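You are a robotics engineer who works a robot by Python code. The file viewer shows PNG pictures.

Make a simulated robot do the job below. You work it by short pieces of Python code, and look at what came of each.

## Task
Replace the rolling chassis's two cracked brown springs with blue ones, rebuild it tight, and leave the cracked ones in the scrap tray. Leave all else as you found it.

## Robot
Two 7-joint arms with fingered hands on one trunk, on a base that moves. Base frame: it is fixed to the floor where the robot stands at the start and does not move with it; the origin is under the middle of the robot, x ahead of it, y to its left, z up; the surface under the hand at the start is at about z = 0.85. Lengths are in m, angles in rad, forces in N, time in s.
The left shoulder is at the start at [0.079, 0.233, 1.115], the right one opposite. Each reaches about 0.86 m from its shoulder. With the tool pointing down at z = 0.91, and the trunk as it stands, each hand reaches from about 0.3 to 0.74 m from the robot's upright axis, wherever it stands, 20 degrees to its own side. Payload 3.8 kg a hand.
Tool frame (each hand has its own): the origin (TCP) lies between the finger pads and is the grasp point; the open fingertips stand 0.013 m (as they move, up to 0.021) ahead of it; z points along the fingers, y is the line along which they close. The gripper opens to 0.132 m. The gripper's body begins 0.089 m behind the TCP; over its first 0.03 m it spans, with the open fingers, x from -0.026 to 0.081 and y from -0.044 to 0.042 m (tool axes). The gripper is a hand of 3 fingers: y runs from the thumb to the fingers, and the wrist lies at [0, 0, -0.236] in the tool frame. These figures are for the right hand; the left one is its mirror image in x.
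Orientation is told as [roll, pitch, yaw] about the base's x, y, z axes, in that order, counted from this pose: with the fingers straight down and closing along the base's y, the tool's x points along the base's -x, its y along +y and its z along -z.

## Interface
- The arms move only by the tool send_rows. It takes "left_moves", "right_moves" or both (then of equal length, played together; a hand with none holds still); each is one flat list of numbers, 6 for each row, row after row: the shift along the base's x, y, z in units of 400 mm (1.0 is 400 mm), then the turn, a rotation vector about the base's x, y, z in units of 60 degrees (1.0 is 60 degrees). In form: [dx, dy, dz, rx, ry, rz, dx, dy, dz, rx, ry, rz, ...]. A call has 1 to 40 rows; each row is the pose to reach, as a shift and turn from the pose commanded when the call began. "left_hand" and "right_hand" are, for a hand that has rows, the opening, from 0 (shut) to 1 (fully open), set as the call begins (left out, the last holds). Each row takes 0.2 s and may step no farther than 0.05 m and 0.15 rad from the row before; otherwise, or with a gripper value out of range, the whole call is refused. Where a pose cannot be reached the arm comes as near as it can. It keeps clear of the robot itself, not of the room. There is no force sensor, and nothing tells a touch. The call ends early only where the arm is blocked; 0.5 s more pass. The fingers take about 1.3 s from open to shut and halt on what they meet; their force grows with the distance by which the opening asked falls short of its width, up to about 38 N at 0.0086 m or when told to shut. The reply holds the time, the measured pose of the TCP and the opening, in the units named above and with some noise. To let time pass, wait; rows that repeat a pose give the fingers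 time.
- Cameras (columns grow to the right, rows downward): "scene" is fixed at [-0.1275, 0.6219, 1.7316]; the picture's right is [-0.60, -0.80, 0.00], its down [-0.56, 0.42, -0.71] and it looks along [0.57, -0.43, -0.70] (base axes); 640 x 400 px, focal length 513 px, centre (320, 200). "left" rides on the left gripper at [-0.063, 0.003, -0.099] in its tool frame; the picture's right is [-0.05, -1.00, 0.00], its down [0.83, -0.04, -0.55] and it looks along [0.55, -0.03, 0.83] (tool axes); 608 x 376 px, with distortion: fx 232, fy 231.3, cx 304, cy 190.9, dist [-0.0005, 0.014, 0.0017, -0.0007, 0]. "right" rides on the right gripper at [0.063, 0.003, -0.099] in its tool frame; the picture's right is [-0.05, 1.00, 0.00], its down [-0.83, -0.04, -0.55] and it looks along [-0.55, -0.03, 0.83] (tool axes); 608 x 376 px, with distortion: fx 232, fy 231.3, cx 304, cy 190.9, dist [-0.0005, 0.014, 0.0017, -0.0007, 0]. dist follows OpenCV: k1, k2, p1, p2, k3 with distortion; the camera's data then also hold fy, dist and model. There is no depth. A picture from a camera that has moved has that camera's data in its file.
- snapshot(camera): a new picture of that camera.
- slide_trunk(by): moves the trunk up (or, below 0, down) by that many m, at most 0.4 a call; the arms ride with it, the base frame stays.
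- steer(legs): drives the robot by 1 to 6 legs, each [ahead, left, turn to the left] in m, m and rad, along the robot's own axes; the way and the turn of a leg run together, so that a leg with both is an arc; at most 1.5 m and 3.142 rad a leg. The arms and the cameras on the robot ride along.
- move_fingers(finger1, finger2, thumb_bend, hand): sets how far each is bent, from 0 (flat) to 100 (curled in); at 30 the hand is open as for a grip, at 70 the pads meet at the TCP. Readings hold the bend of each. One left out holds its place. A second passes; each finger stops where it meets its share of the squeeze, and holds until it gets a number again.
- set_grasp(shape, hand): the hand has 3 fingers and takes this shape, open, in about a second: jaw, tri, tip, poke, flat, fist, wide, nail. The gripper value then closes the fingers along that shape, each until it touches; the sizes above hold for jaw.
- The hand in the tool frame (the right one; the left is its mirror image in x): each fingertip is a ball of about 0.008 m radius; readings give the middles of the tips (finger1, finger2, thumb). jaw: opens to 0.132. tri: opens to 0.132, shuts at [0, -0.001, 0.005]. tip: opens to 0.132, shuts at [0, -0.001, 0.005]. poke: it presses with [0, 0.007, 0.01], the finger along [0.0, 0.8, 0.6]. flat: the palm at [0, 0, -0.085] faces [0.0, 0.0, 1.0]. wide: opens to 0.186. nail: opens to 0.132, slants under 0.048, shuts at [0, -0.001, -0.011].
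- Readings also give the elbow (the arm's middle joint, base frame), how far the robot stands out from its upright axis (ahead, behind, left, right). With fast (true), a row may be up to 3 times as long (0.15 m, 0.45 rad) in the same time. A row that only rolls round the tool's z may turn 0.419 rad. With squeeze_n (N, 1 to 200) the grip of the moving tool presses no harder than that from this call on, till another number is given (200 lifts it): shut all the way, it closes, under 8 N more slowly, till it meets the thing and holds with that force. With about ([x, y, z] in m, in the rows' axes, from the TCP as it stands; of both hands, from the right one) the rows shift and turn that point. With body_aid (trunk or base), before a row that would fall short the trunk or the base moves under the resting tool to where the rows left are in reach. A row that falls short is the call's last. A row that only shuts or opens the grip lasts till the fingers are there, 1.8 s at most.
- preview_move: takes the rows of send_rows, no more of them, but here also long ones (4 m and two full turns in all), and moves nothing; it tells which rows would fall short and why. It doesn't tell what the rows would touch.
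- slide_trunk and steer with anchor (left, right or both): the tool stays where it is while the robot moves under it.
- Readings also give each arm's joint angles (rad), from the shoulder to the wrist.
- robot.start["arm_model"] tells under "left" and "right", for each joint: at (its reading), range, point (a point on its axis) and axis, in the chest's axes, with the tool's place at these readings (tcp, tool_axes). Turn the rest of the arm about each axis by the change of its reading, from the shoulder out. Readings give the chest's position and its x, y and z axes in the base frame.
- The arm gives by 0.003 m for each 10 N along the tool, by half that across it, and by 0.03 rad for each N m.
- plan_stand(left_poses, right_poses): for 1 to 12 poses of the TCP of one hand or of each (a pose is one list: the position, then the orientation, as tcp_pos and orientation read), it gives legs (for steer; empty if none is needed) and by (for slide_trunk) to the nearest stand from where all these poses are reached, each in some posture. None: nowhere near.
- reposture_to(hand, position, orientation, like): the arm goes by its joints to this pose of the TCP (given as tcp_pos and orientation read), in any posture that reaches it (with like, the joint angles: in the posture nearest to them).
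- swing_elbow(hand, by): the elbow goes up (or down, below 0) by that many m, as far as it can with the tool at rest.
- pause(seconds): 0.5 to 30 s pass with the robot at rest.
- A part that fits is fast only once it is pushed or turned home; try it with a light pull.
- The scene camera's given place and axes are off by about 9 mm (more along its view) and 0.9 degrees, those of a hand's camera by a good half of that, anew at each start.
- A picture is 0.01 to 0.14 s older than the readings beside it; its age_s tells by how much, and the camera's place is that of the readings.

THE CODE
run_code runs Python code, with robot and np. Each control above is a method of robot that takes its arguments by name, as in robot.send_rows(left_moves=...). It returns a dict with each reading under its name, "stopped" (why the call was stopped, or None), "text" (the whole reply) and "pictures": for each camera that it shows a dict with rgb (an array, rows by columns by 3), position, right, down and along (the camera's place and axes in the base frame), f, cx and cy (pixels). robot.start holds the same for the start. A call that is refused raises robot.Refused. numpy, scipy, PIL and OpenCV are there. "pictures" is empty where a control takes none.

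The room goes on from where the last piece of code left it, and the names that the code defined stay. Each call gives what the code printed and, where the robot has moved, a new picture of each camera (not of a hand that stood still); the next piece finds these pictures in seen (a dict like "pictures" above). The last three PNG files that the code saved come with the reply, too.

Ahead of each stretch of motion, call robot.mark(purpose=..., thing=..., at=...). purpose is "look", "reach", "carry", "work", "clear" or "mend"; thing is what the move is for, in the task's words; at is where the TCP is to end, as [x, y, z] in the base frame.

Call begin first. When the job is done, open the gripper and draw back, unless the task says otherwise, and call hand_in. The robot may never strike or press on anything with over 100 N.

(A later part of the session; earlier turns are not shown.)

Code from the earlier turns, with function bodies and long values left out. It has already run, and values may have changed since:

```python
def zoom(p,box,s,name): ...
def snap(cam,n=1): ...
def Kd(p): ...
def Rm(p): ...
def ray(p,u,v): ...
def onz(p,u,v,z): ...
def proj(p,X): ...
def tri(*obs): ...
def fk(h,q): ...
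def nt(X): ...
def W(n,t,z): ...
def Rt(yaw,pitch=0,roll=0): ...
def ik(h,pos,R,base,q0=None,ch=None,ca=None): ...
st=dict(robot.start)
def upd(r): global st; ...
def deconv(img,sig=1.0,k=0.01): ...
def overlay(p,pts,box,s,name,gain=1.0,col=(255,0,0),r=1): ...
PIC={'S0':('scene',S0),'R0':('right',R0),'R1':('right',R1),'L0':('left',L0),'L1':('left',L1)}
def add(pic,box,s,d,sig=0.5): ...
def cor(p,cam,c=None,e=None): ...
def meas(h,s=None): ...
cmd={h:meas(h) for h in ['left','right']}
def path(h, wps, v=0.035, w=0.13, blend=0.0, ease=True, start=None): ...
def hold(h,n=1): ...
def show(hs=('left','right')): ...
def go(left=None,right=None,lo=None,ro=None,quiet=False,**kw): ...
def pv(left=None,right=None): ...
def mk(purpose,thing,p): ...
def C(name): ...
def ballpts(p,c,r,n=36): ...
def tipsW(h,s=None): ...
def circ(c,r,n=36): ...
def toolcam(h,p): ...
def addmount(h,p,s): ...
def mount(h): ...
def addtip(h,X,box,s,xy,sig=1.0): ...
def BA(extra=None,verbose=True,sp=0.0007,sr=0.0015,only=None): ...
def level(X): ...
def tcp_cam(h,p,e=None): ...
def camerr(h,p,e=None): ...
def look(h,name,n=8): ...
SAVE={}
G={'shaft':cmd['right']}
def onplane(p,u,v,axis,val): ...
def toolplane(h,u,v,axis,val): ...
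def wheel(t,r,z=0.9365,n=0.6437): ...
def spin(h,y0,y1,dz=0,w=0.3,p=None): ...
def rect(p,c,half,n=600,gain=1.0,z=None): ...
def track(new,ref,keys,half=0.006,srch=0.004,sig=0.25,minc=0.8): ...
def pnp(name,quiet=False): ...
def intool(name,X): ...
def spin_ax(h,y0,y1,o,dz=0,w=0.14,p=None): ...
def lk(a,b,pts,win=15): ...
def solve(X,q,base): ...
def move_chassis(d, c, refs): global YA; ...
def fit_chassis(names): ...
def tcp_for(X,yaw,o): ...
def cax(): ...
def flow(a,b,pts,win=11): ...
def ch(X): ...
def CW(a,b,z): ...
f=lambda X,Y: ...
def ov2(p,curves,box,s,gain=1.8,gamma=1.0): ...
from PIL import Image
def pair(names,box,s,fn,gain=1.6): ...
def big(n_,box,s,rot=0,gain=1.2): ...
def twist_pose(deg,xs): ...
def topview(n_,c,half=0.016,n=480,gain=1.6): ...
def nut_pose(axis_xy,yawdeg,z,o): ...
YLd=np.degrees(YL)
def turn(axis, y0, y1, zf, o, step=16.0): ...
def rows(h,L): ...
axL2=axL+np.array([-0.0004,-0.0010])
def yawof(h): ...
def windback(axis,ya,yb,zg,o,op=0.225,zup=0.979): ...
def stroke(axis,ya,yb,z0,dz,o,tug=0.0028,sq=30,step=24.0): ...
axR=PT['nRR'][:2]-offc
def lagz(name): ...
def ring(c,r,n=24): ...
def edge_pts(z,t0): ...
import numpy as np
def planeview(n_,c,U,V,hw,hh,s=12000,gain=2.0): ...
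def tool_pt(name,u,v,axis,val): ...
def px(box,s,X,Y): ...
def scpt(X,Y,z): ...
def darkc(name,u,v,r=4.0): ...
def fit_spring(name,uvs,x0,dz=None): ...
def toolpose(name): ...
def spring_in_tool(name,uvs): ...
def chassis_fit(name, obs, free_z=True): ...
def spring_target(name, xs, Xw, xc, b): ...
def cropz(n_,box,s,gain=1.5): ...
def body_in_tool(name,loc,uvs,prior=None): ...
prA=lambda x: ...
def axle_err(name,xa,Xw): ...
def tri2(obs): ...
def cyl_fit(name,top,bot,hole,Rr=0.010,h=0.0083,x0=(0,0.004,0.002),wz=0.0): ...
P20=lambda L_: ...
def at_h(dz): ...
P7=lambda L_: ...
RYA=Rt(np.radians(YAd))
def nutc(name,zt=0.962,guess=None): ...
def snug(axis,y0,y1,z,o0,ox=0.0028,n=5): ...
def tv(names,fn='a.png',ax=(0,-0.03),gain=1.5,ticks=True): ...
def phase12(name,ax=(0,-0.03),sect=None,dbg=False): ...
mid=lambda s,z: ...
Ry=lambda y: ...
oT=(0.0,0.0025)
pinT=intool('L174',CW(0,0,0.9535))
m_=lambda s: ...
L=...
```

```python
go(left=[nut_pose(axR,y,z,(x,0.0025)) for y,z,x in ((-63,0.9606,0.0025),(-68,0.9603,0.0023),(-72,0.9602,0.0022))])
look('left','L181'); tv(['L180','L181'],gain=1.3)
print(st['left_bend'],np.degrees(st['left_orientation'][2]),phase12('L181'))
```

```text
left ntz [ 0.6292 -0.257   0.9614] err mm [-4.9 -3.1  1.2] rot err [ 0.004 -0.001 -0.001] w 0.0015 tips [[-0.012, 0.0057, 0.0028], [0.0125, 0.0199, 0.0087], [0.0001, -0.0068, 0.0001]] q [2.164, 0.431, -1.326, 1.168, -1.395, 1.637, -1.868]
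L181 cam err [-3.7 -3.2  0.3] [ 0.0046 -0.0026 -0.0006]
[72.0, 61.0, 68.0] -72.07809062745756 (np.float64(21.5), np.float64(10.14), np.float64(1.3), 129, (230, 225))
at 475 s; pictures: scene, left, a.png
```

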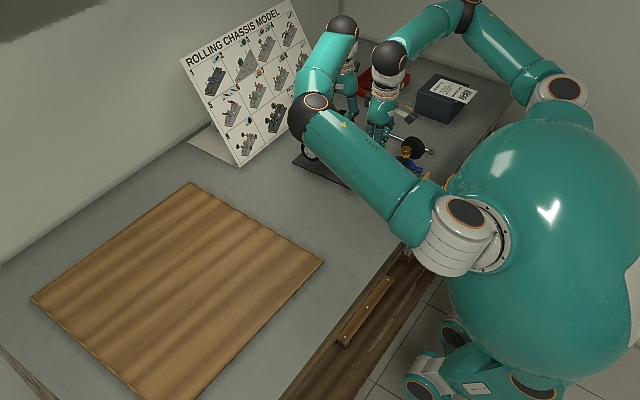

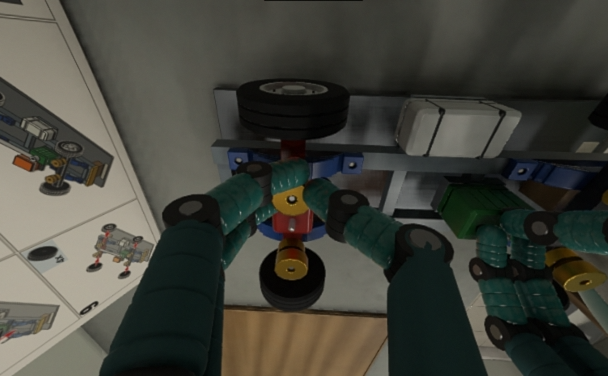

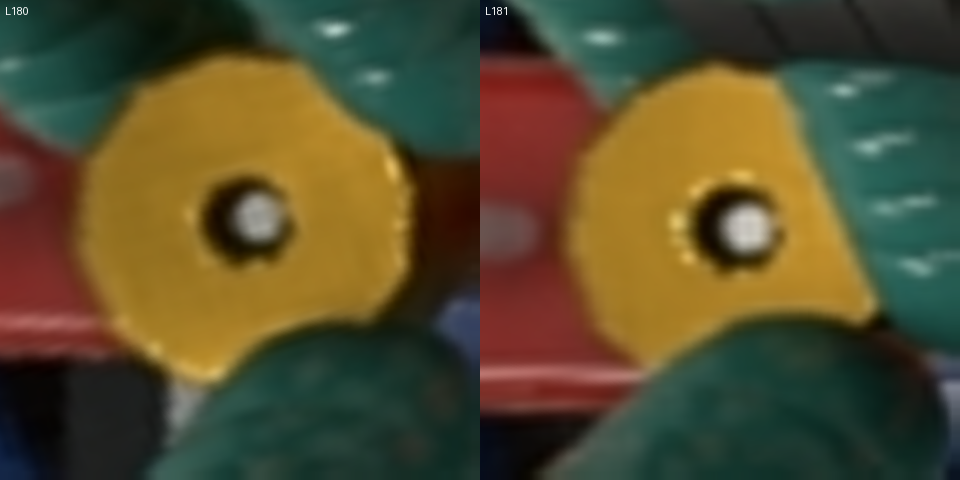

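```python
for k in ('shaft','shaft_down'):
    P_,R_=G[k]; print(k,P_,nt(P_),ch(P_),np.degrees(np.arctan2(-R_[1,0],-R_[0,0])))
for n_ in ('R3','R4','R5','R6','R7','R8'):
    if n_ in PIC:
        P_,R_=toolpose(n_); print(n_,np.round(nt(P_),4),round(np.degrees(np.arctan2(-R_[1,0],-R_[0,0])),1),SAVE[n_][1]['right_fingertips'] if n_ in SAVE else '')
im=Image.new('RGB',(1216,752))
for k,n_ in enumerate(('R4','R5','R6','R7')):
    if n_ in PIC: im.paste(Image.fromarray(np.clip(np.asarray(C(n_)['rgb'],float)*1.4,0,255).astype(np.uint8)),(608*(k%2),376*(k//2)))
im.save('a.png')
```

```text
shaft [ 0.6153 -0.05    0.956 ] [ 0.5738 -0.2277  0.956 ] [-0.0623 -0.0038  0.956 ] 17.6
shaft_down [ 0.598  -0.2459  0.8681] [ 0.5    -0.41    0.8681] [-0.142  -0.1837  0.8681] 17.6
R3 [ 0.5661 -0.2258  0.9566] 18.7 [[0.012, 0.0281, 0.0052], [-0.0124, 0.0286, 0.005], [-0.0003, -0.0281, 0.0043]]
R4 [ 0.566  -0.2245  0.9567] 18.7 [[0.0119, 0.0129, 0.0054], [-0.0117, 0.013, 0.0049], [-0.0003, -0.0126, 0.0036]]
R5 [ 0.5658 -0.2246  0.9816] 18.6 [[0.012, 0.0106, 0.0051], [-0.0121, 0.0103, 0.0054], [0.0002, -0.0089, 0.0032]]
R6 [ 0.4995 -0.4108  0.8699] 17.4 [[0.012, 0.0106, 0.0051], [-0.0121, 0.0103, 0.0054], [0.0002, -0.0089, 0.0032]]
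R7 [ 0.5805 -0.4214  0.9913] 46.4 [[0.0117, 0.0241, 0.0052], [-0.0124, 0.024, 0.0049], [0.0008, -0.026, 0.0035]]
at 475 s; pictures: a.png
```

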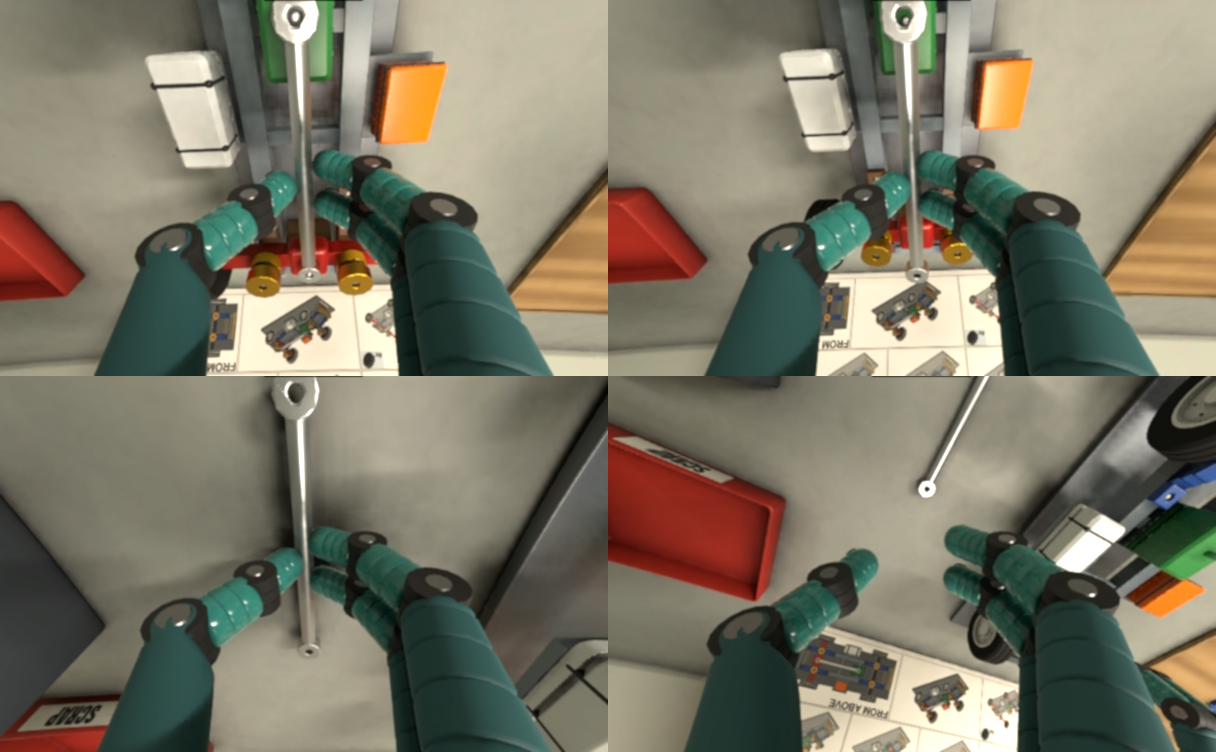

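```python
pl=cmd['left'][0]; pr=cmd['right'][0]
parkL=W(0.575,-0.075,1.02)
Ll=[nut_pose(axR,-72,0.964,(0.002,0.0025)),nut_pose(axR,-72,0.972,(0.001,0.0025)),nut_pose(axR,-72,0.982,oT)]
Ll+=path('left',[(Ll[-1][0]+[0,0,0.02],Ry(-66),0.02),(np.r_[(parkL*0.6+pl*0.4)[:2],1.02],Ry(20),0.04),(parkL,Ry(YLd),0.04)],w=0.3,blend=0.6,start=Ll[-1])
Ps,Rs_=G['shaft_down']; dS=np.array([np.cos(np.radians(17.6)),np.sin(np.radians(17.6)),0])
hovS=Ps-0.004*dS; hovS[2]=0.895
Rr=[(pr+[0,0,z],RYA) for z in (0.003,0.009,0.018)]
Rr+=path('right',[(np.r_[pr[:2],0.995],RYA,0.02),(np.r_[(hovS*0.85+pr*0.15)[:2],0.99],Rs_,0.035),(np.r_[hovS[:2],0.94],Rs_,0.035),(hovS,Rs_,0.025)],blend=0.6,start=Rr[-1])
print(len(Ll),len(Rr)); pv(Ll,Rr)
mk('reach','drive shaft',hovS)
go(left=Ll[:3],right=Rr[:3],lo=0.225,quiet=True)
go(left=Ll[3:],right=Rr[3:],ro=0.17,fast=True)
look('right','R107'); look('left','L182')
cropz('R107',(240,0,380,300),4,1.2).save('a.png')
```

```text
16 14
16 every row is in reach
left fingertips at the last pose, as now bent (base frame): [[0.564, 0.106, 1.017], [0.557, 0.079, 1.011], [0.579, 0.099, 1.02]]
right fingertips at the last pose, as now bent (base frame): [[0.581, -0.248, 0.893], [0.604, -0.24, 0.893], [0.596, -0.256, 0.893]]
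left ntz [ 0.5742 -0.0748  1.0188] err mm [-0.8  0.2 -1.2] rot err [ 0.001  0.    -0.001] w 0.0297 tips [[-0.0117, 0.0224, 0.0043], [0.0121, 0.0229, 0.0056], [-0.0003, -0.0239, 0.0039]] q [2.393, 1.068, -1.592, 1.819, -1.108, 1.501, 1.285]
right ntz [ 0.4961 -0.41    0.8956] err mm [0.1 0.1 0.6] rot err [ 0.001 -0.001 -0.003] w 0.022 tips [[0.0115, 0.0195, 0.006], [-0.0124, 0.0192, 0.0056], [0.0003, -0.0205, 0.0041]] q [1.777, 1.478, -1.26, 2.251, 1.698, -1.463, -0.44]
R107 cam err [-0.6 -0.8 -0.7] [-0.0009  0.0021 -0.0033]
L182 cam err [-0.5 -1.3  0. ] [0.0017 0.0004 0.0007]
at 480 s; pictures: scene, right, left, a.png
```

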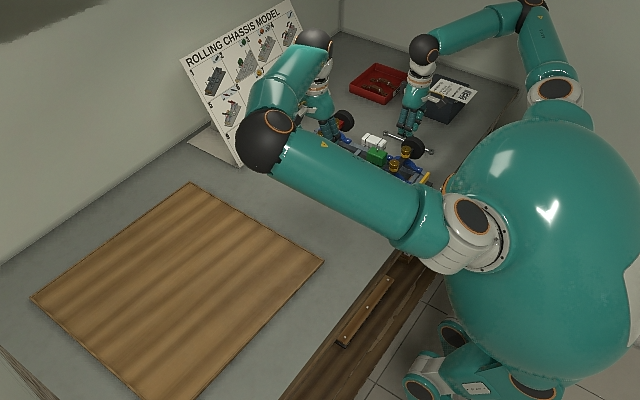

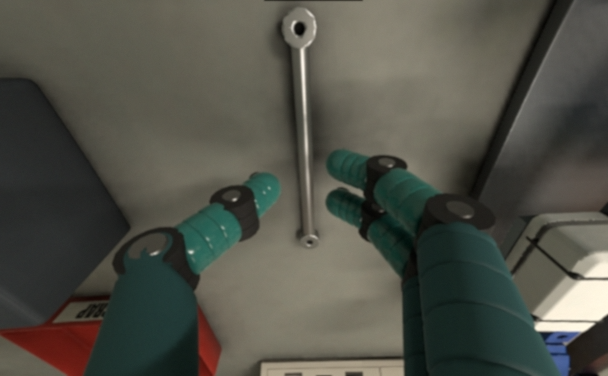

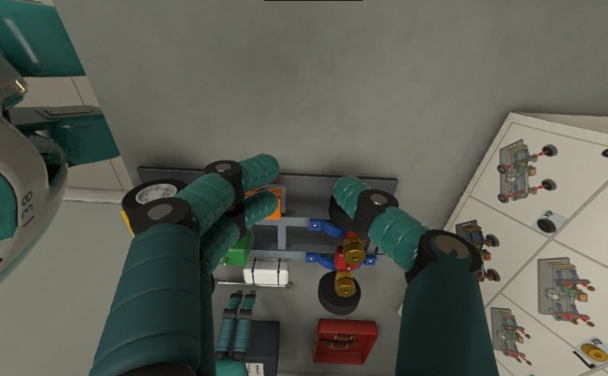

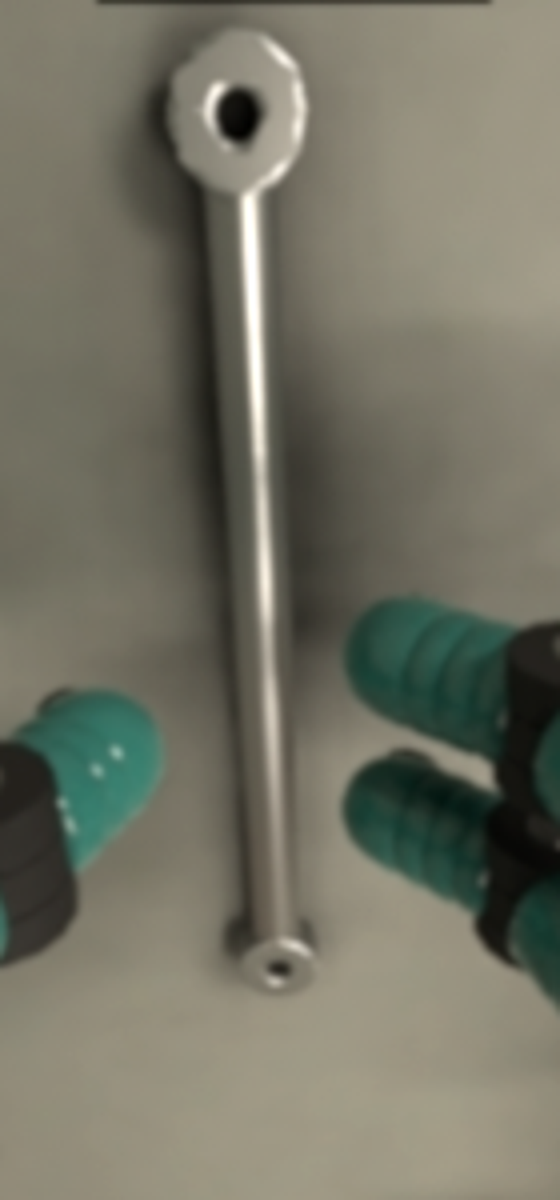

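```python
from scipy.optimize import brentq
def eyes(name,u1,u2):
    p=C(name); z=brentq(lambda z:np.linalg.norm(onz(p,*u1,z)-onz(p,*u2,z))-0.14,0.80,toolpose(name)[0][2]+0.03)
    E1,E2=onz(p,*u1,z),onz(p,*u2,z); print(name,'z',round(z,4),'tool',np.round(intool(name,E1),4),np.round(intool(name,E2),4),'dir',round(np.degrees(np.arctan2(*(E2-E1)[[1,0]])),2)); return E1,E2
E1,E2=eyes('R107',px((240,0),4,237,113),px((240,0),4,278,968))
im=Image.new('RGB',(1200,800))
for k,n_ in enumerate(('R4','R5','R6')):
    im.paste(cropz(n_,(272,0,322,50),8,1.0),(400*k,0)); im.paste(cropz(n_,(284,250,334,300),8,1.3),(400*k,400))
im.save('a.png')
```

```text
R107 z 0.8598 tool [0.0676 0.0007 0.0347] [-0.0724  0.0009  0.0344] dir 17.51
at 480 s; pictures: a.png
```

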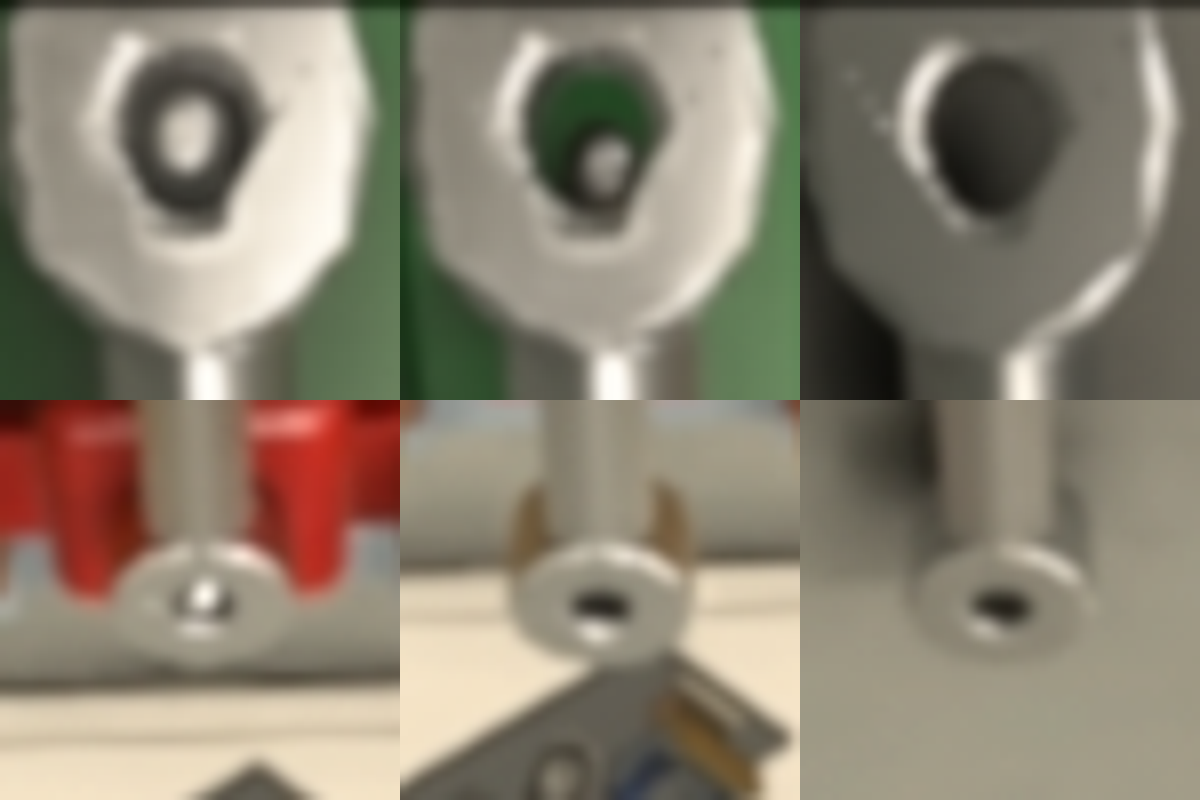

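```python
eyes('R4',px((272,0),8,190,128),px((284,250),8,203,205))
eyes('R5',px((272,0),8,193,128),px((284,250),8,201,205))
_=eyes('R6',px((272,0),8,195,130),px((284,250),8,201,205))
for n_ in ('R4','R5','R6','R107'): print(n_,SAVE[n_][0]['right'][0],toolpose(n_)[0])
```

```text
R4 z 0.9551 tool [0.0704 0.0002 0.0019] [-0.0696  0.0003  0.0013] dir 18.73
R5 z 0.9801 tool [0.0703 0.0003 0.0017] [-0.0697  0.0001  0.0013] dir 18.55
R6 z 0.8682 tool [0.0703 0.0004 0.0019] [-0.0697  0.0001  0.0013] dir 17.28
R4 [ 0.6153 -0.05    0.956 ] [ 0.6069 -0.0492  0.9567]
R5 [ 0.6153 -0.05    0.981 ] [ 0.6068 -0.0494  0.9816]
R6 [ 0.598  -0.2459  0.8693] [ 0.5977 -0.2468  0.8699]
R107 [ 0.5942 -0.2471  0.895 ] [ 0.5938 -0.2481  0.8943]
at 480 s; pictures: none, as the robot has not moved
```

```python
im=Image.new('RGB',(1500,600)); BX={}
for k,n_ in enumerate(('R107','R105','R106','R7','R104')):
    for j,E in enumerate((E1,E2)):
        u,v=np.array(proj(C(n_),E+[0,0,0.002])).ravel()
        if 0<u<608 and 0<v<376:
            b=(int(u)-15,int(v)-15,int(u)+15,int(v)+15); BX[n_,j]=b; im.paste(cropz(n_,b,10,1.2),(300*k,300*j))
im.save('a.png'); print(BX)
```

```text
{('R107', 0): (283, 12, 313, 42), ('R107', 1): (294, 228, 324, 258), ('R105', 0): (32, 14, 62, 44), ('R105', 1): (120, 175, 150, 205), ('R106', 0): (13, 14, 43, 44), ('R106', 1): (114, 185, 144, 215), ('R7', 1): (305, 95, 335, 125)}
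at 480 s; pictures: a.png
```

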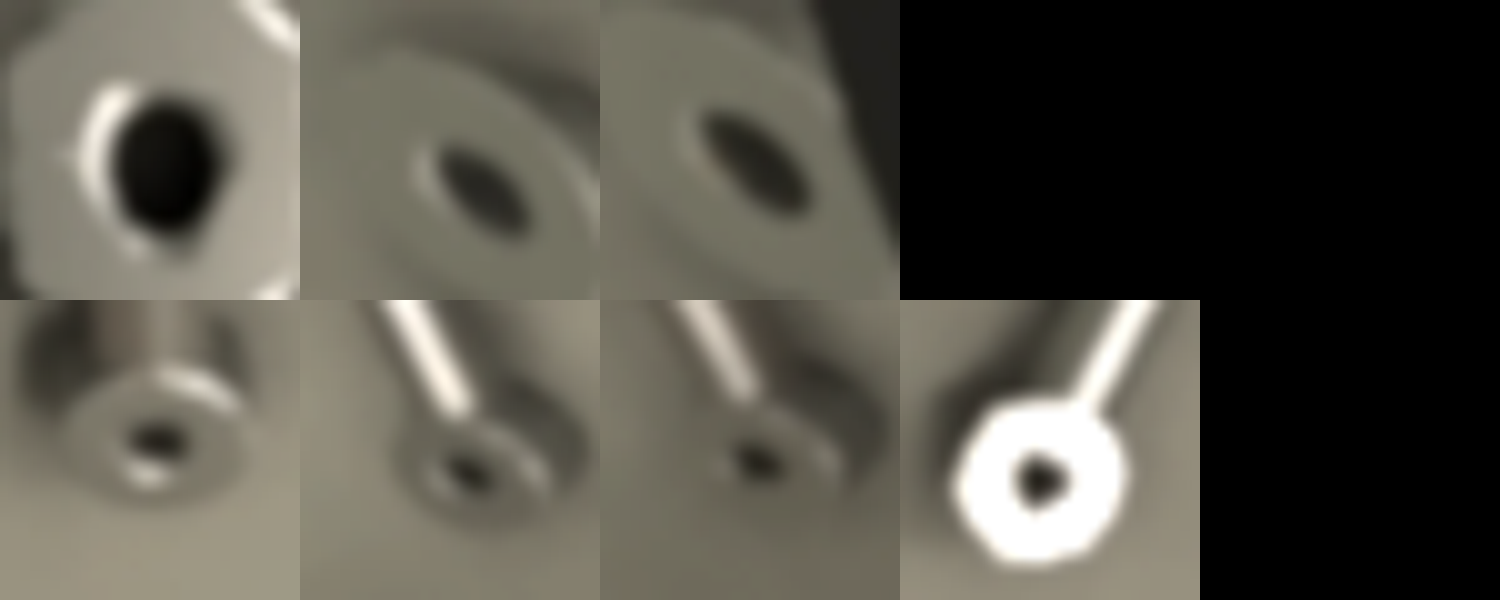

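```python
o1=[('R107',px(BX['R107',0],10,165,165)),('R105',px(BX['R105',0],10,182,193)),('R106',px(BX['R106',0],10,155,162))]
o2=[('R107',px(BX['R107',1],10,157,142)),('R105',px(BX['R105',1],10,167,173)),('R106',px(BX['R106',1],10,158,162)),('R7',px(BX['R7',1],10,140,181))]
Ea,ra=tri2(o1); Eb,rb=tri2(o2); print(Ea,ra); print(Eb,rb); print(np.linalg.norm(Ea-Eb), intool('R107',Ea),intool('R107',Eb))
```

```text
[ 0.5298 -0.2673  0.8623] [array([0.15, 1.82]), array([-1.8 , -2.26]), array([1.25, 1.18])]
[ 0.6643 -0.2256  0.8604] [array([-0.8 ,  1.87]), array([ 0.14, -0.46]), array([1.34, 0.16]), array([ 0.31, -1.3 ])]
0.14089704639993553 [0.0668 0.0009 0.0321] [-0.0741  0.0004  0.0338]
at 480 s; pictures: none, as the robot has not moved
```

```python
pgS=hovS+Rs_@np.array([-0.0005,0.0005,0]); pgS[2]=0.8645
mk('reach','drive shaft',pgS)
go(right=[(np.r_[pgS[:2],z],Rs_) for z in (0.889,0.880,0.873,0.869,0.8665,0.8648)],ro=0.13)
look('right','R108')
im=Image.new('RGB',(1200,800))
im.paste(cropz('R108',(272,0,322,50),8,1.0),(0,0)); im.paste(cropz('R108',(284,245,334,295),8,1.3),(0,400)); im.paste(cropz('R108',(255,135,355,235),8,1.5),(400,0)); im.save('a.png')
```

```text
right ntz [ 0.4972 -0.4097  0.8654] err mm [ 0.8 -0.1  0.6] rot err [ 0.001 -0.001 -0.003] w 0.0165 tips [[0.0121, 0.0169, 0.005], [-0.0111, 0.0152, 0.0045], [-0.0006, -0.0163, 0.0044]] q [1.716, 1.457, -1.288, 2.255, 1.621, -1.414, -0.428]
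R108 cam err [ 0.5 -0.5  0.9] [-0.0007  0.0025 -0.0045]
at 481 s; pictures: scene, right, a.png
```

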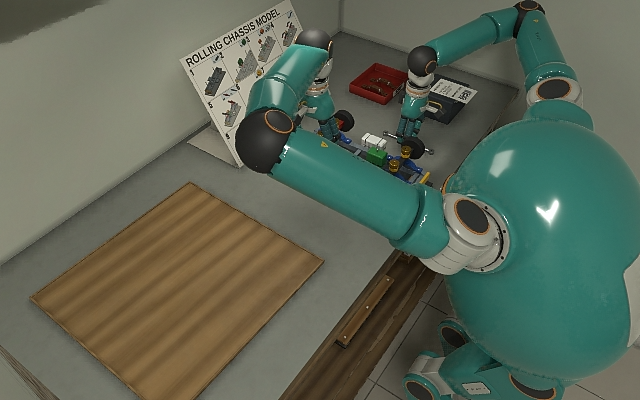

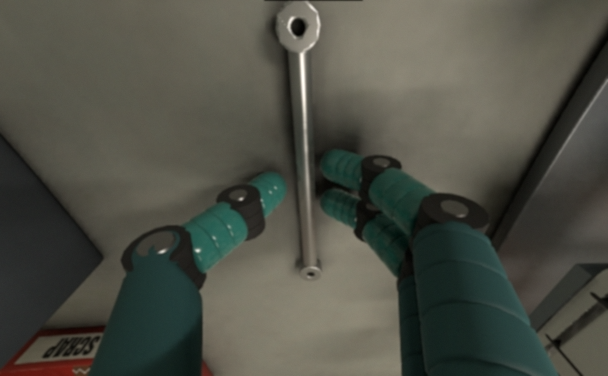

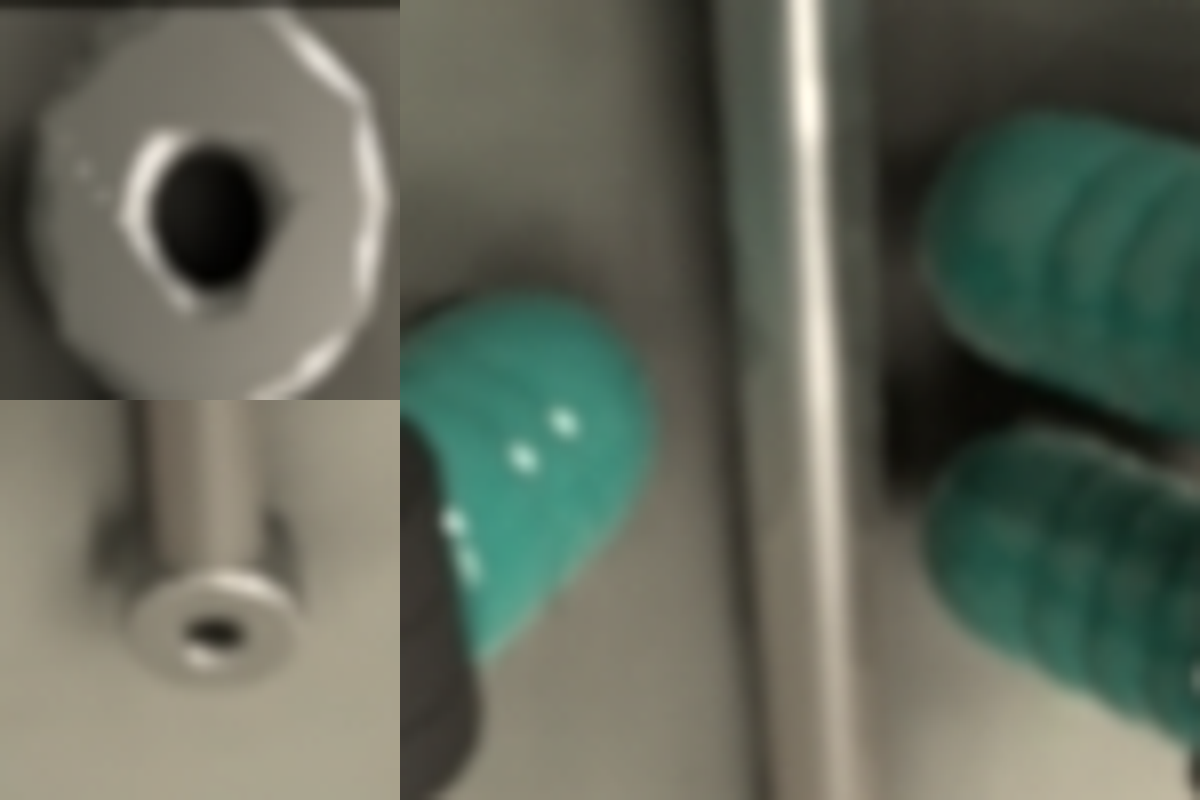

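```python
_=eyes('R108',px((272,0),8,208,216),px((284,245),8,214,233))
go(right=[(np.r_[pgS[:2],0.8642],Rs_)]*3,ro=0.0,squeeze_n=16)
look('right','R109')
mk('carry','drive shaft',CW(-0.073,0,0.975))
go(right=[(np.r_[pgS[:2],z],Rs_) for z in (0.868,0.875,0.885)])
look('right','R110')
im=Image.new('RGB',(1200,800))
for k,n_ in enumerate(('R108','R109','R110')):
    im.paste(cropz(n_,(272,0,322,50),8,1.0),(400*k,0)); im.paste(cropz(n_,(284,245,334,295),8,1.3),(400*k,400))
im.save('a.png')
```

```text
R108 z 0.8609 tool [0.0674 0.0007 0.0049] [-0.0726  0.0012  0.0046] dir 17.54
right ntz [ 0.4972 -0.4095  0.8653] err mm [0.7 0.1 1.1] rot err [ 0.001 -0.003 -0.003] w 0.0012 tips [[0.0122, 0.0089, 0.0053], [-0.0116, 0.0087, 0.0064], [0.0, -0.0101, 0.0039]] q [1.714, 1.457, -1.288, 2.255, 1.62, -1.414, -0.426]
R109 cam err [ 0.6 -0.4  1.4] [-0.001   0.0012 -0.0039]
right ntz [ 0.4945 -0.4092  0.8851] err mm [-2.   0.4  0.1] rot err [ 0.001 -0.001 -0.003] w 0.0003 tips [[0.0126, 0.0041, 0.0042], [-0.0119, 0.0043, 0.0048], [-0.0006, -0.0042, 0.0021]] q [1.747, 1.47, -1.258, 2.258, 1.672, -1.45, -0.429]
R110 cam err [-1.8  0.6  1.2] [-0.0014  0.0024 -0.0044]
at 483 s; pictures: scene, right, a.png
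```

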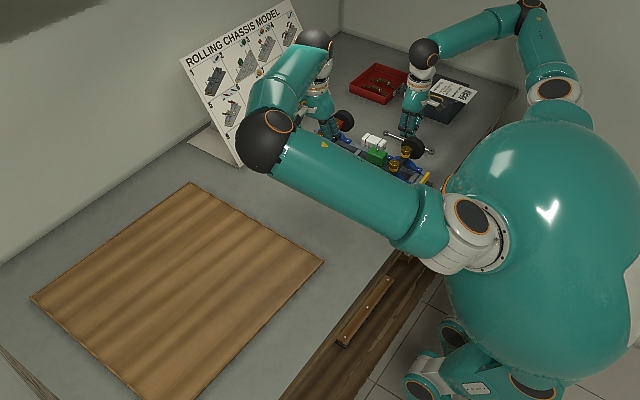

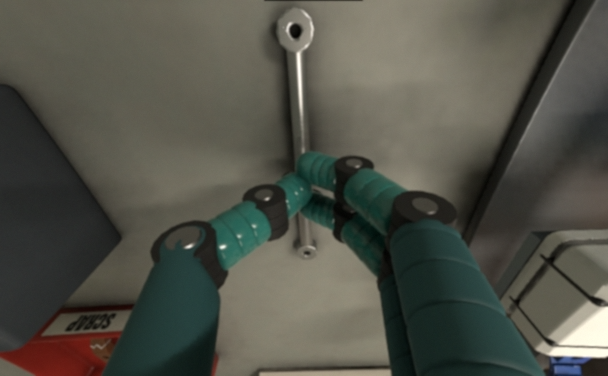

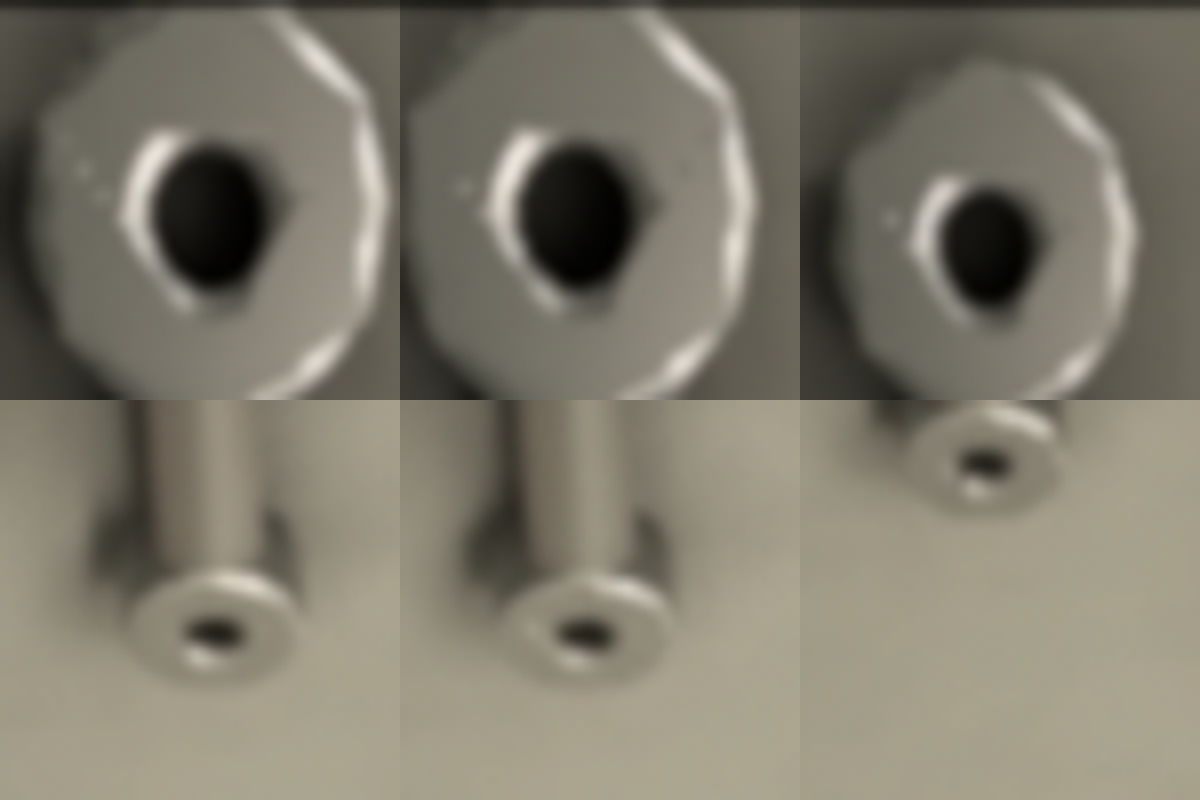

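```python
p=C('R110')
for nm,uv in (('box corner',(121,237)),('plate edge',(465,250)),('plate edge2',(575,0))):
    X=onz(p,*uv,0.852); print(nm,np.round(intool('R110',X),3))
X,r_=tri2([('R107',(33,80)),('R110',(10,87))]); print('box top corner',np.round(intool('R110',X),3),X,r_)
print(intool('R110',CW(-0.09,-0.07,0.93)))
E1,E2=eyes('R110',px((272,0),8,187,248),px((284,245),8,185,64))
```

```text
box corner [-0.06  -0.144  0.034]
plate edge [-0.087  0.128  0.034]
plate edge2 [0.07  0.119 0.034]
box top corner [ 0.051 -0.113  0.005] [ 0.5772 -0.3697  0.8813] [array([0.94, 0.92]), array([-1.1 , -0.97])]
[-0.0542  0.1139 -0.0441]
R110 z 0.8619 tool [ 0.0665 -0.0009  0.0245] [-0.0735 -0.0011  0.0241] dir 17.25
at 483 s; pictures: none, as the robot has not moved
```

```python
mk('mend','drive shaft',np.r_[pgS[:2],0.86])
r=upd(robot.set_grasp(shape='nail',hand='right')); show(('right',))
pgS2=pgS+Rs_@np.array([-0.001,-0.001,0])
go(right=[(np.r_[pgS2[:2],z],Rs_) for z in (0.885,0.885,0.885,0.884,0.882,0.880)],ro=0.14)
look('right','R111'); print(r['text'])
cropz('R111',(225,110,385,290),6,1.5).save('a.png')
```

```text
right ntz [ 0.4947 -0.4091  0.8851] err mm [-1.8  0.4  0.1] rot err [ 0.001 -0.001 -0.003] w 0.1227 tips [[0.012, 0.0689, 0.008], [-0.0121, 0.0672, 0.0079], [0.0003, -0.0695, 0.0058]] q [1.747, 1.47, -1.258, 2.258, 1.672, -1.45, -0.429]
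right ntz [ 0.4968 -0.4104  0.8789] err mm [-0.7  0.1 -1.1] rot err [ 0.001 -0.001 -0.003] w 0.041 tips [[0.0117, 0.0193, -0.0115], [-0.0115, 0.0223, -0.0099], [0.0001, -0.0321, -0.0098]] q [1.737, 1.47, -1.264, 2.251, 1.66, -1.442, -0.438]
R111 cam err [ 0.7 -1.1  0.9] [-0.0024  0.0002 -0.0037]
time: 484.4
left_tcp_pos: [0.5709, 0.0963, 1.019]
left_orientation: [0.0, -0.001, 1.899]
left_gripper_width: 0.0297
left_shape: jaw
left_bend: [61.0, 61.0, 61.0]
left_fingertips: [[-0.0117, 0.0224, 0.0043], [0.0121, 0.0229, 0.0056], [-0.0003, -0.0239, 0.0039]]
left_joint angles: [2.393, 1.068, -1.59, 1.819, -1.108, 1.501, 1.286]
left_elbow: [0.3779, 0.3252, 1.2647]
right_tcp_pos: [0.5927, -0.2466, 0.8851]
right_orientation: [0.001, -0.001, 0.304]
right_gripper_width: 0.1227
right_shape: nail
right_bend: [33.0, 34.0, 33.0]
right_fingertips: [[0.012, 0.0689, 0.008], [-0.0121, 0.0672, 0.0079], [0.0003, -0.0695, 0.0058]]
right_joint angles: [1.747, 1.47, -1.258, 2.258, 1.672, -1.45, -0.429]
right_elbow: [0.5283, -0.5364, 1.1535]
trunk travel left (down, up): [-0.4, 0.082]
robot x, y, heading: [0.1512, -0.1162, 0.253]
stands out: [0.528, 0.28, 0.439, 0.566]
chest position: [0.182, -0.1105, 1.1001]
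chest axes: [[0.8862, 0.2261, -0.4045], [-0.2472, 0.969, 0.0], [0.3919, 0.1, 0.9145]]
at 487 s; pictures: scene, right, a.png
```

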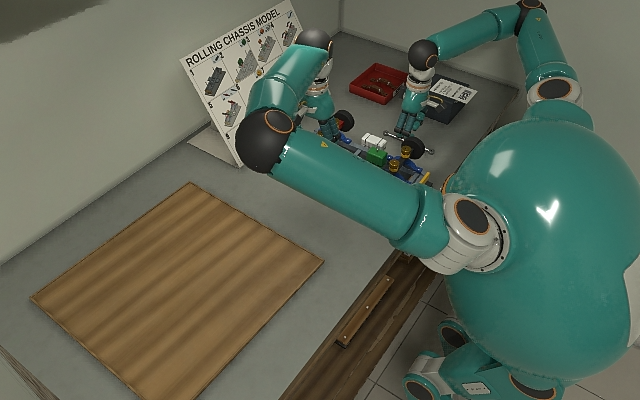

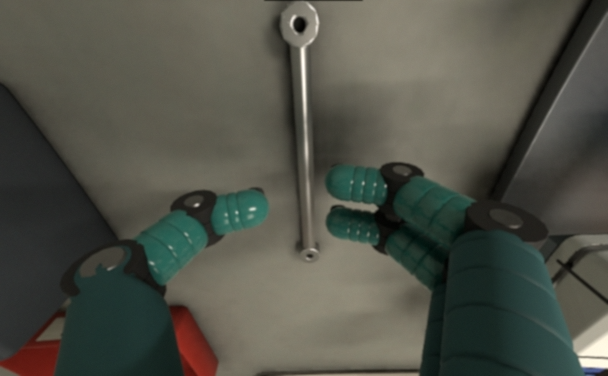

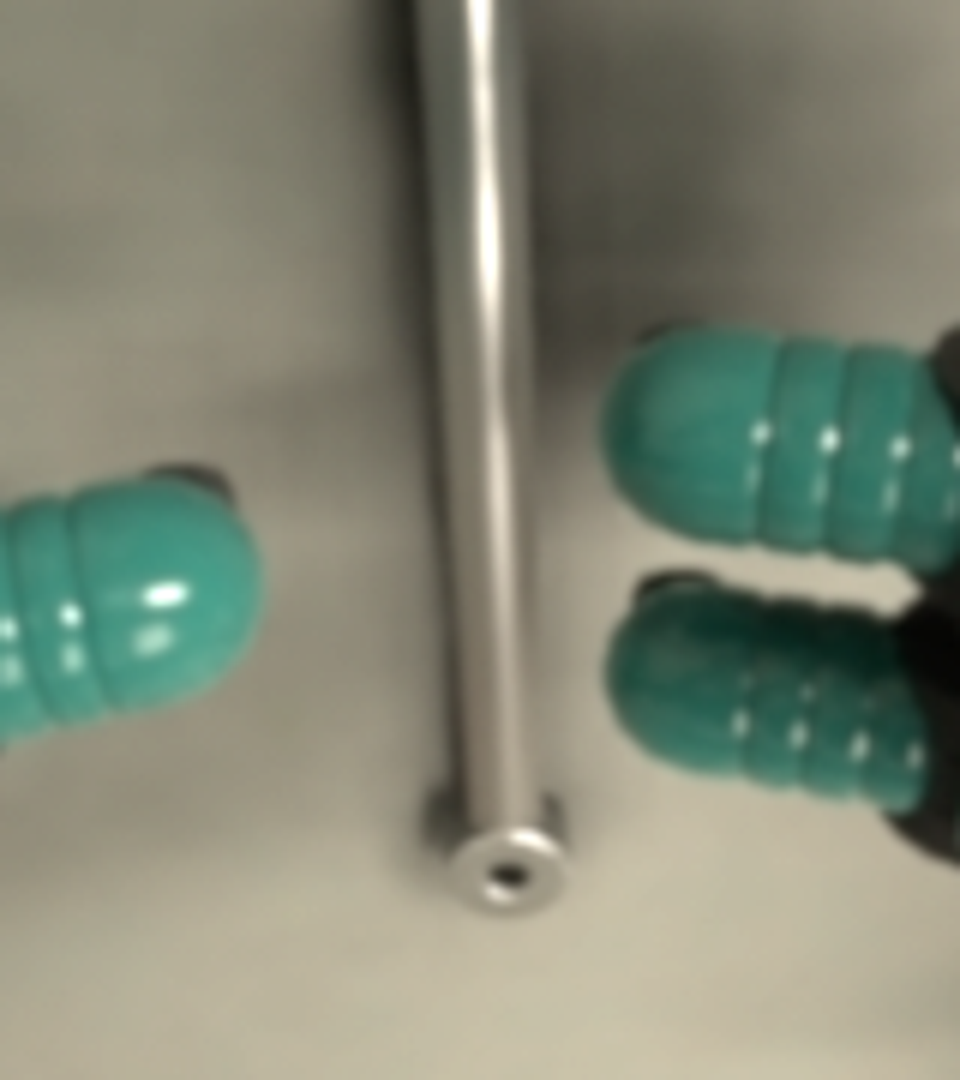

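```python
go(right=[(np.r_[pgS2[:2],z],Rs_) for z in (0.876,0.869,0.862,0.857,0.854,0.852)])
look('right','R112')
cropz('R112',(225,120,385,300),6,1.5).save('a.png')
```

```text
right ntz [ 0.4958 -0.412   0.8518] err mm [-1.7 -1.4 -0.2] rot err [ 0.001 -0.001 -0.003] w 0.0184 tips [[0.0119, 0.0169, -0.0105], [-0.0121, 0.0169, -0.0105], [-0.0006, -0.0181, -0.0123]] q [1.682, 1.443, -1.312, 2.25, 1.58, -1.386, -0.424]
R112 cam err [-1.2 -0.7  0.3] [-0.004   0.0015 -0.0027]
at 488 s; pictures: scene, right, a.png
```

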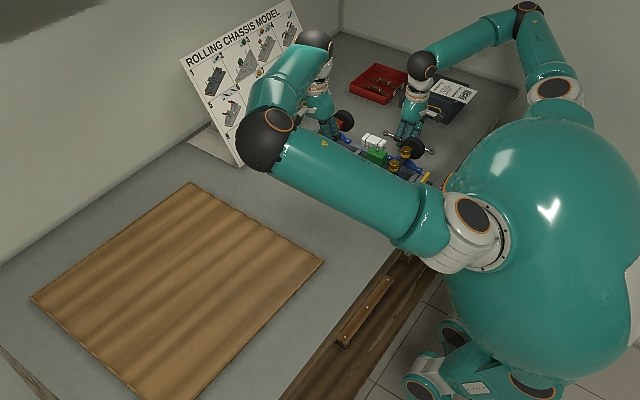

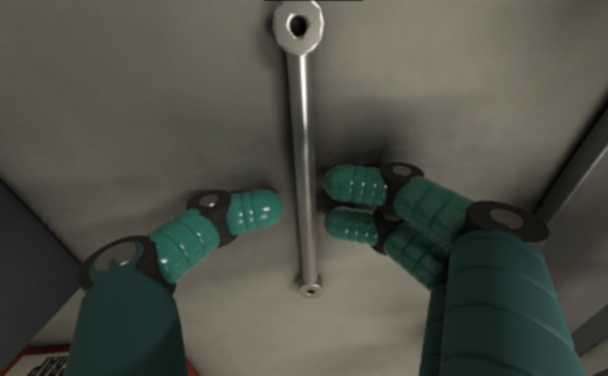

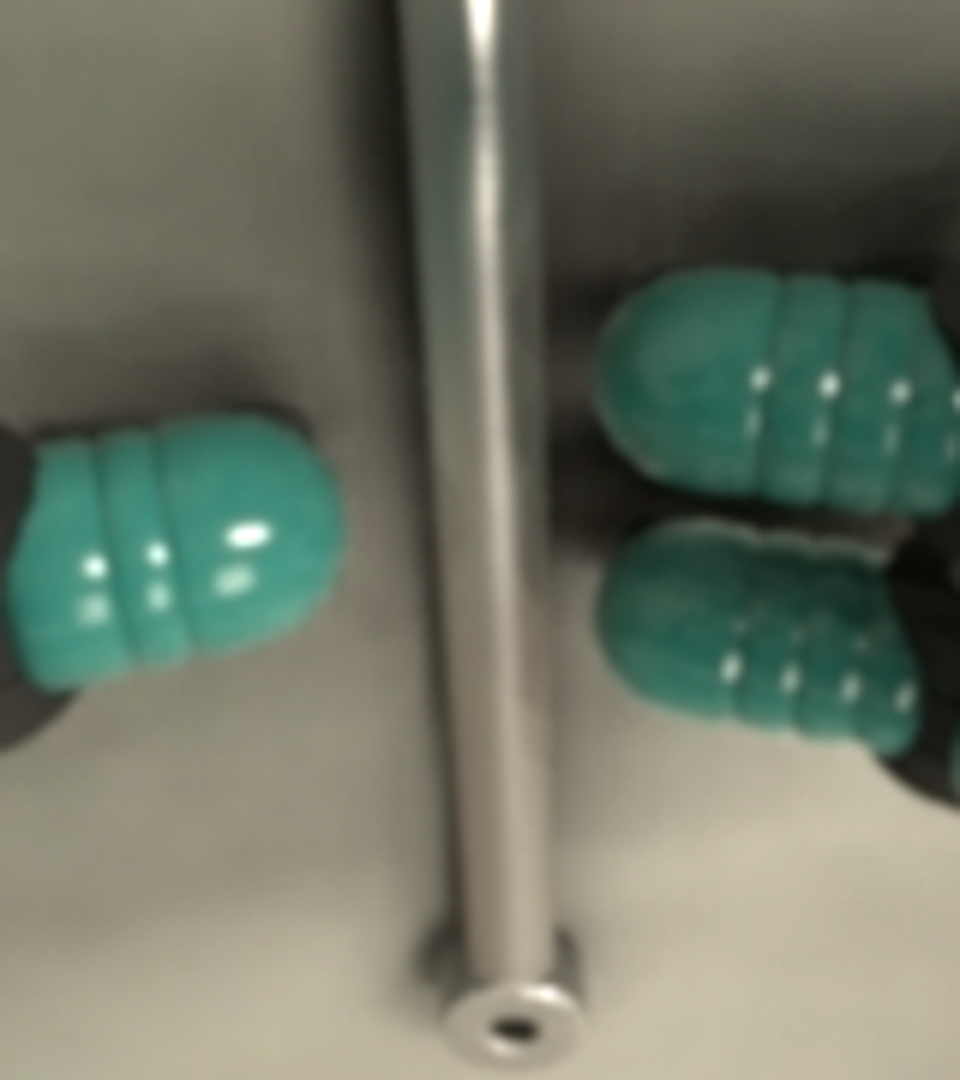

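```python
go(right=[(np.r_[pgS2[:2],z],Rs_) for z in (0.850,0.848)])
look('right','R113')
go(right=hold('right',2),ro=0.0,squeeze_n=5)
look('right','R114')
pair(['R113','R114'],(240,0,370,310),4,'a.png',1.4)
```

```text
right ntz [ 0.4956 -0.4102  0.8485] err mm [-1.9  0.3  0.5] rot err [ 0.001 -0.001 -0.003] w 0.0184 tips [[0.0119, 0.0169, -0.0105], [-0.0121, 0.0169, -0.0105], [-0.0006, -0.0181, -0.0123]] q [1.676, 1.44, -1.316, 2.248, 1.571, -1.379, -0.424]
R113 cam err [-0.6 -0.9  0.7] [-0.0013  0.001  -0.0022]
right ntz [ 0.4954 -0.4103  0.8487] err mm [-2.1  0.3  0.7] rot err [ 0.001 -0.001 -0.003] w 0.004 tips [[0.0121, 0.0088, -0.0108], [-0.0118, 0.0095, -0.0113], [0.0004, -0.0115, -0.0135]] q [1.676, 1.44, -1.316, 2.248, 1.571, -1.381, -0.424]
R114 cam err [-0.8 -1.   1. ] [-0.0014  0.0012 -0.0023]
at 490 s; pictures: scene, right, a.png
```

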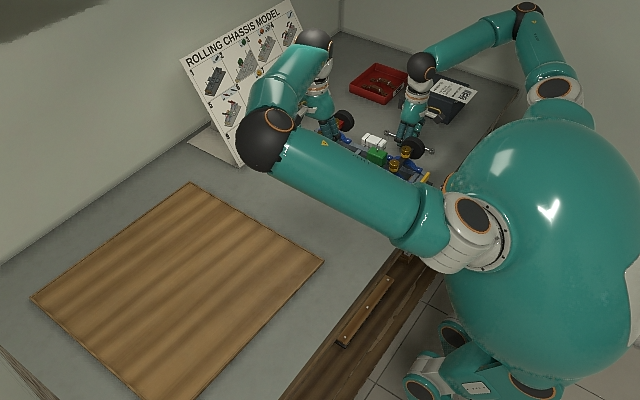

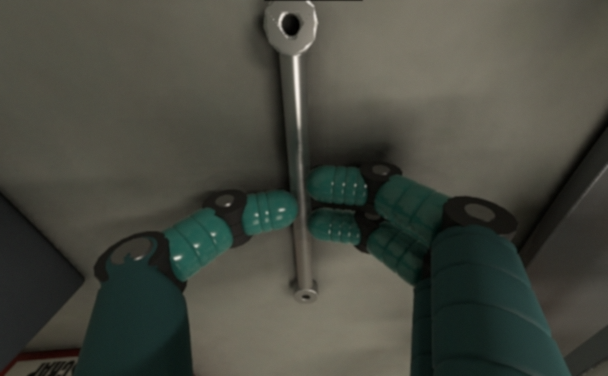

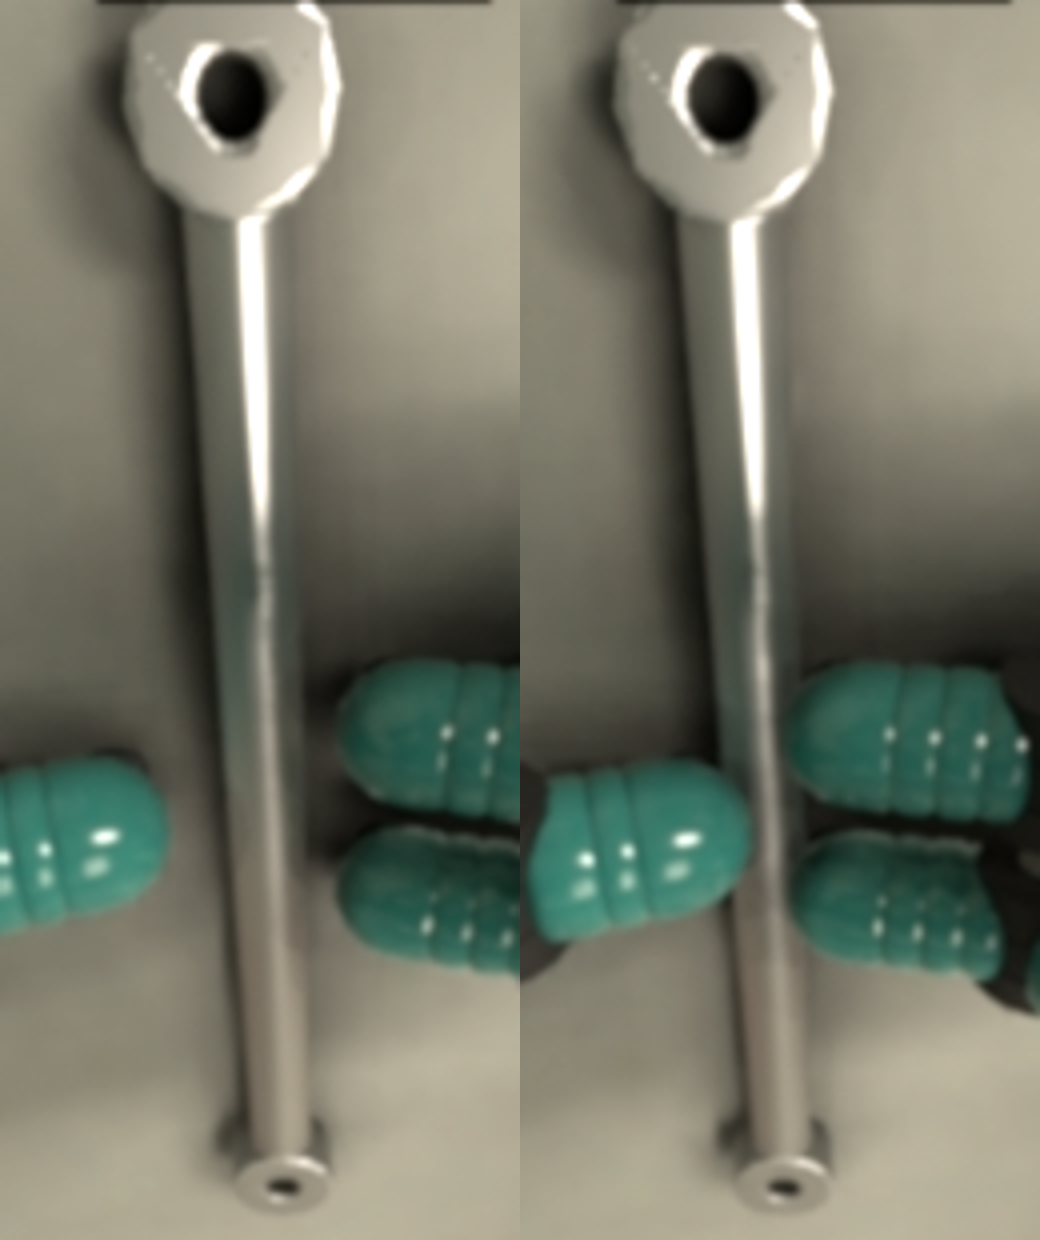

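```python
go(right=[(np.r_[pgS2[:2],z],Rs_) for z in (0.8465,0.8455)])
look('right','R115')
pair(['R114','R115'],(255,150,355,310),6,'a.png',1.6)
```

```text
right ntz [ 0.4955 -0.4102  0.8484] err mm [-2.   0.3  2.9] rot err [ 0.001 -0.003 -0.003] w 0.0038 tips [[0.0121, 0.0088, -0.0108], [-0.0118, 0.0095, -0.0113], [0.0001, -0.0114, -0.0123]] q [1.674, 1.44, -1.316, 2.248, 1.569, -1.379, -0.424]
R115 cam err [-0.6 -1.   3.1] [-0.0013 -0.0003 -0.0023]
at 491 s; pictures: scene, a.png
```

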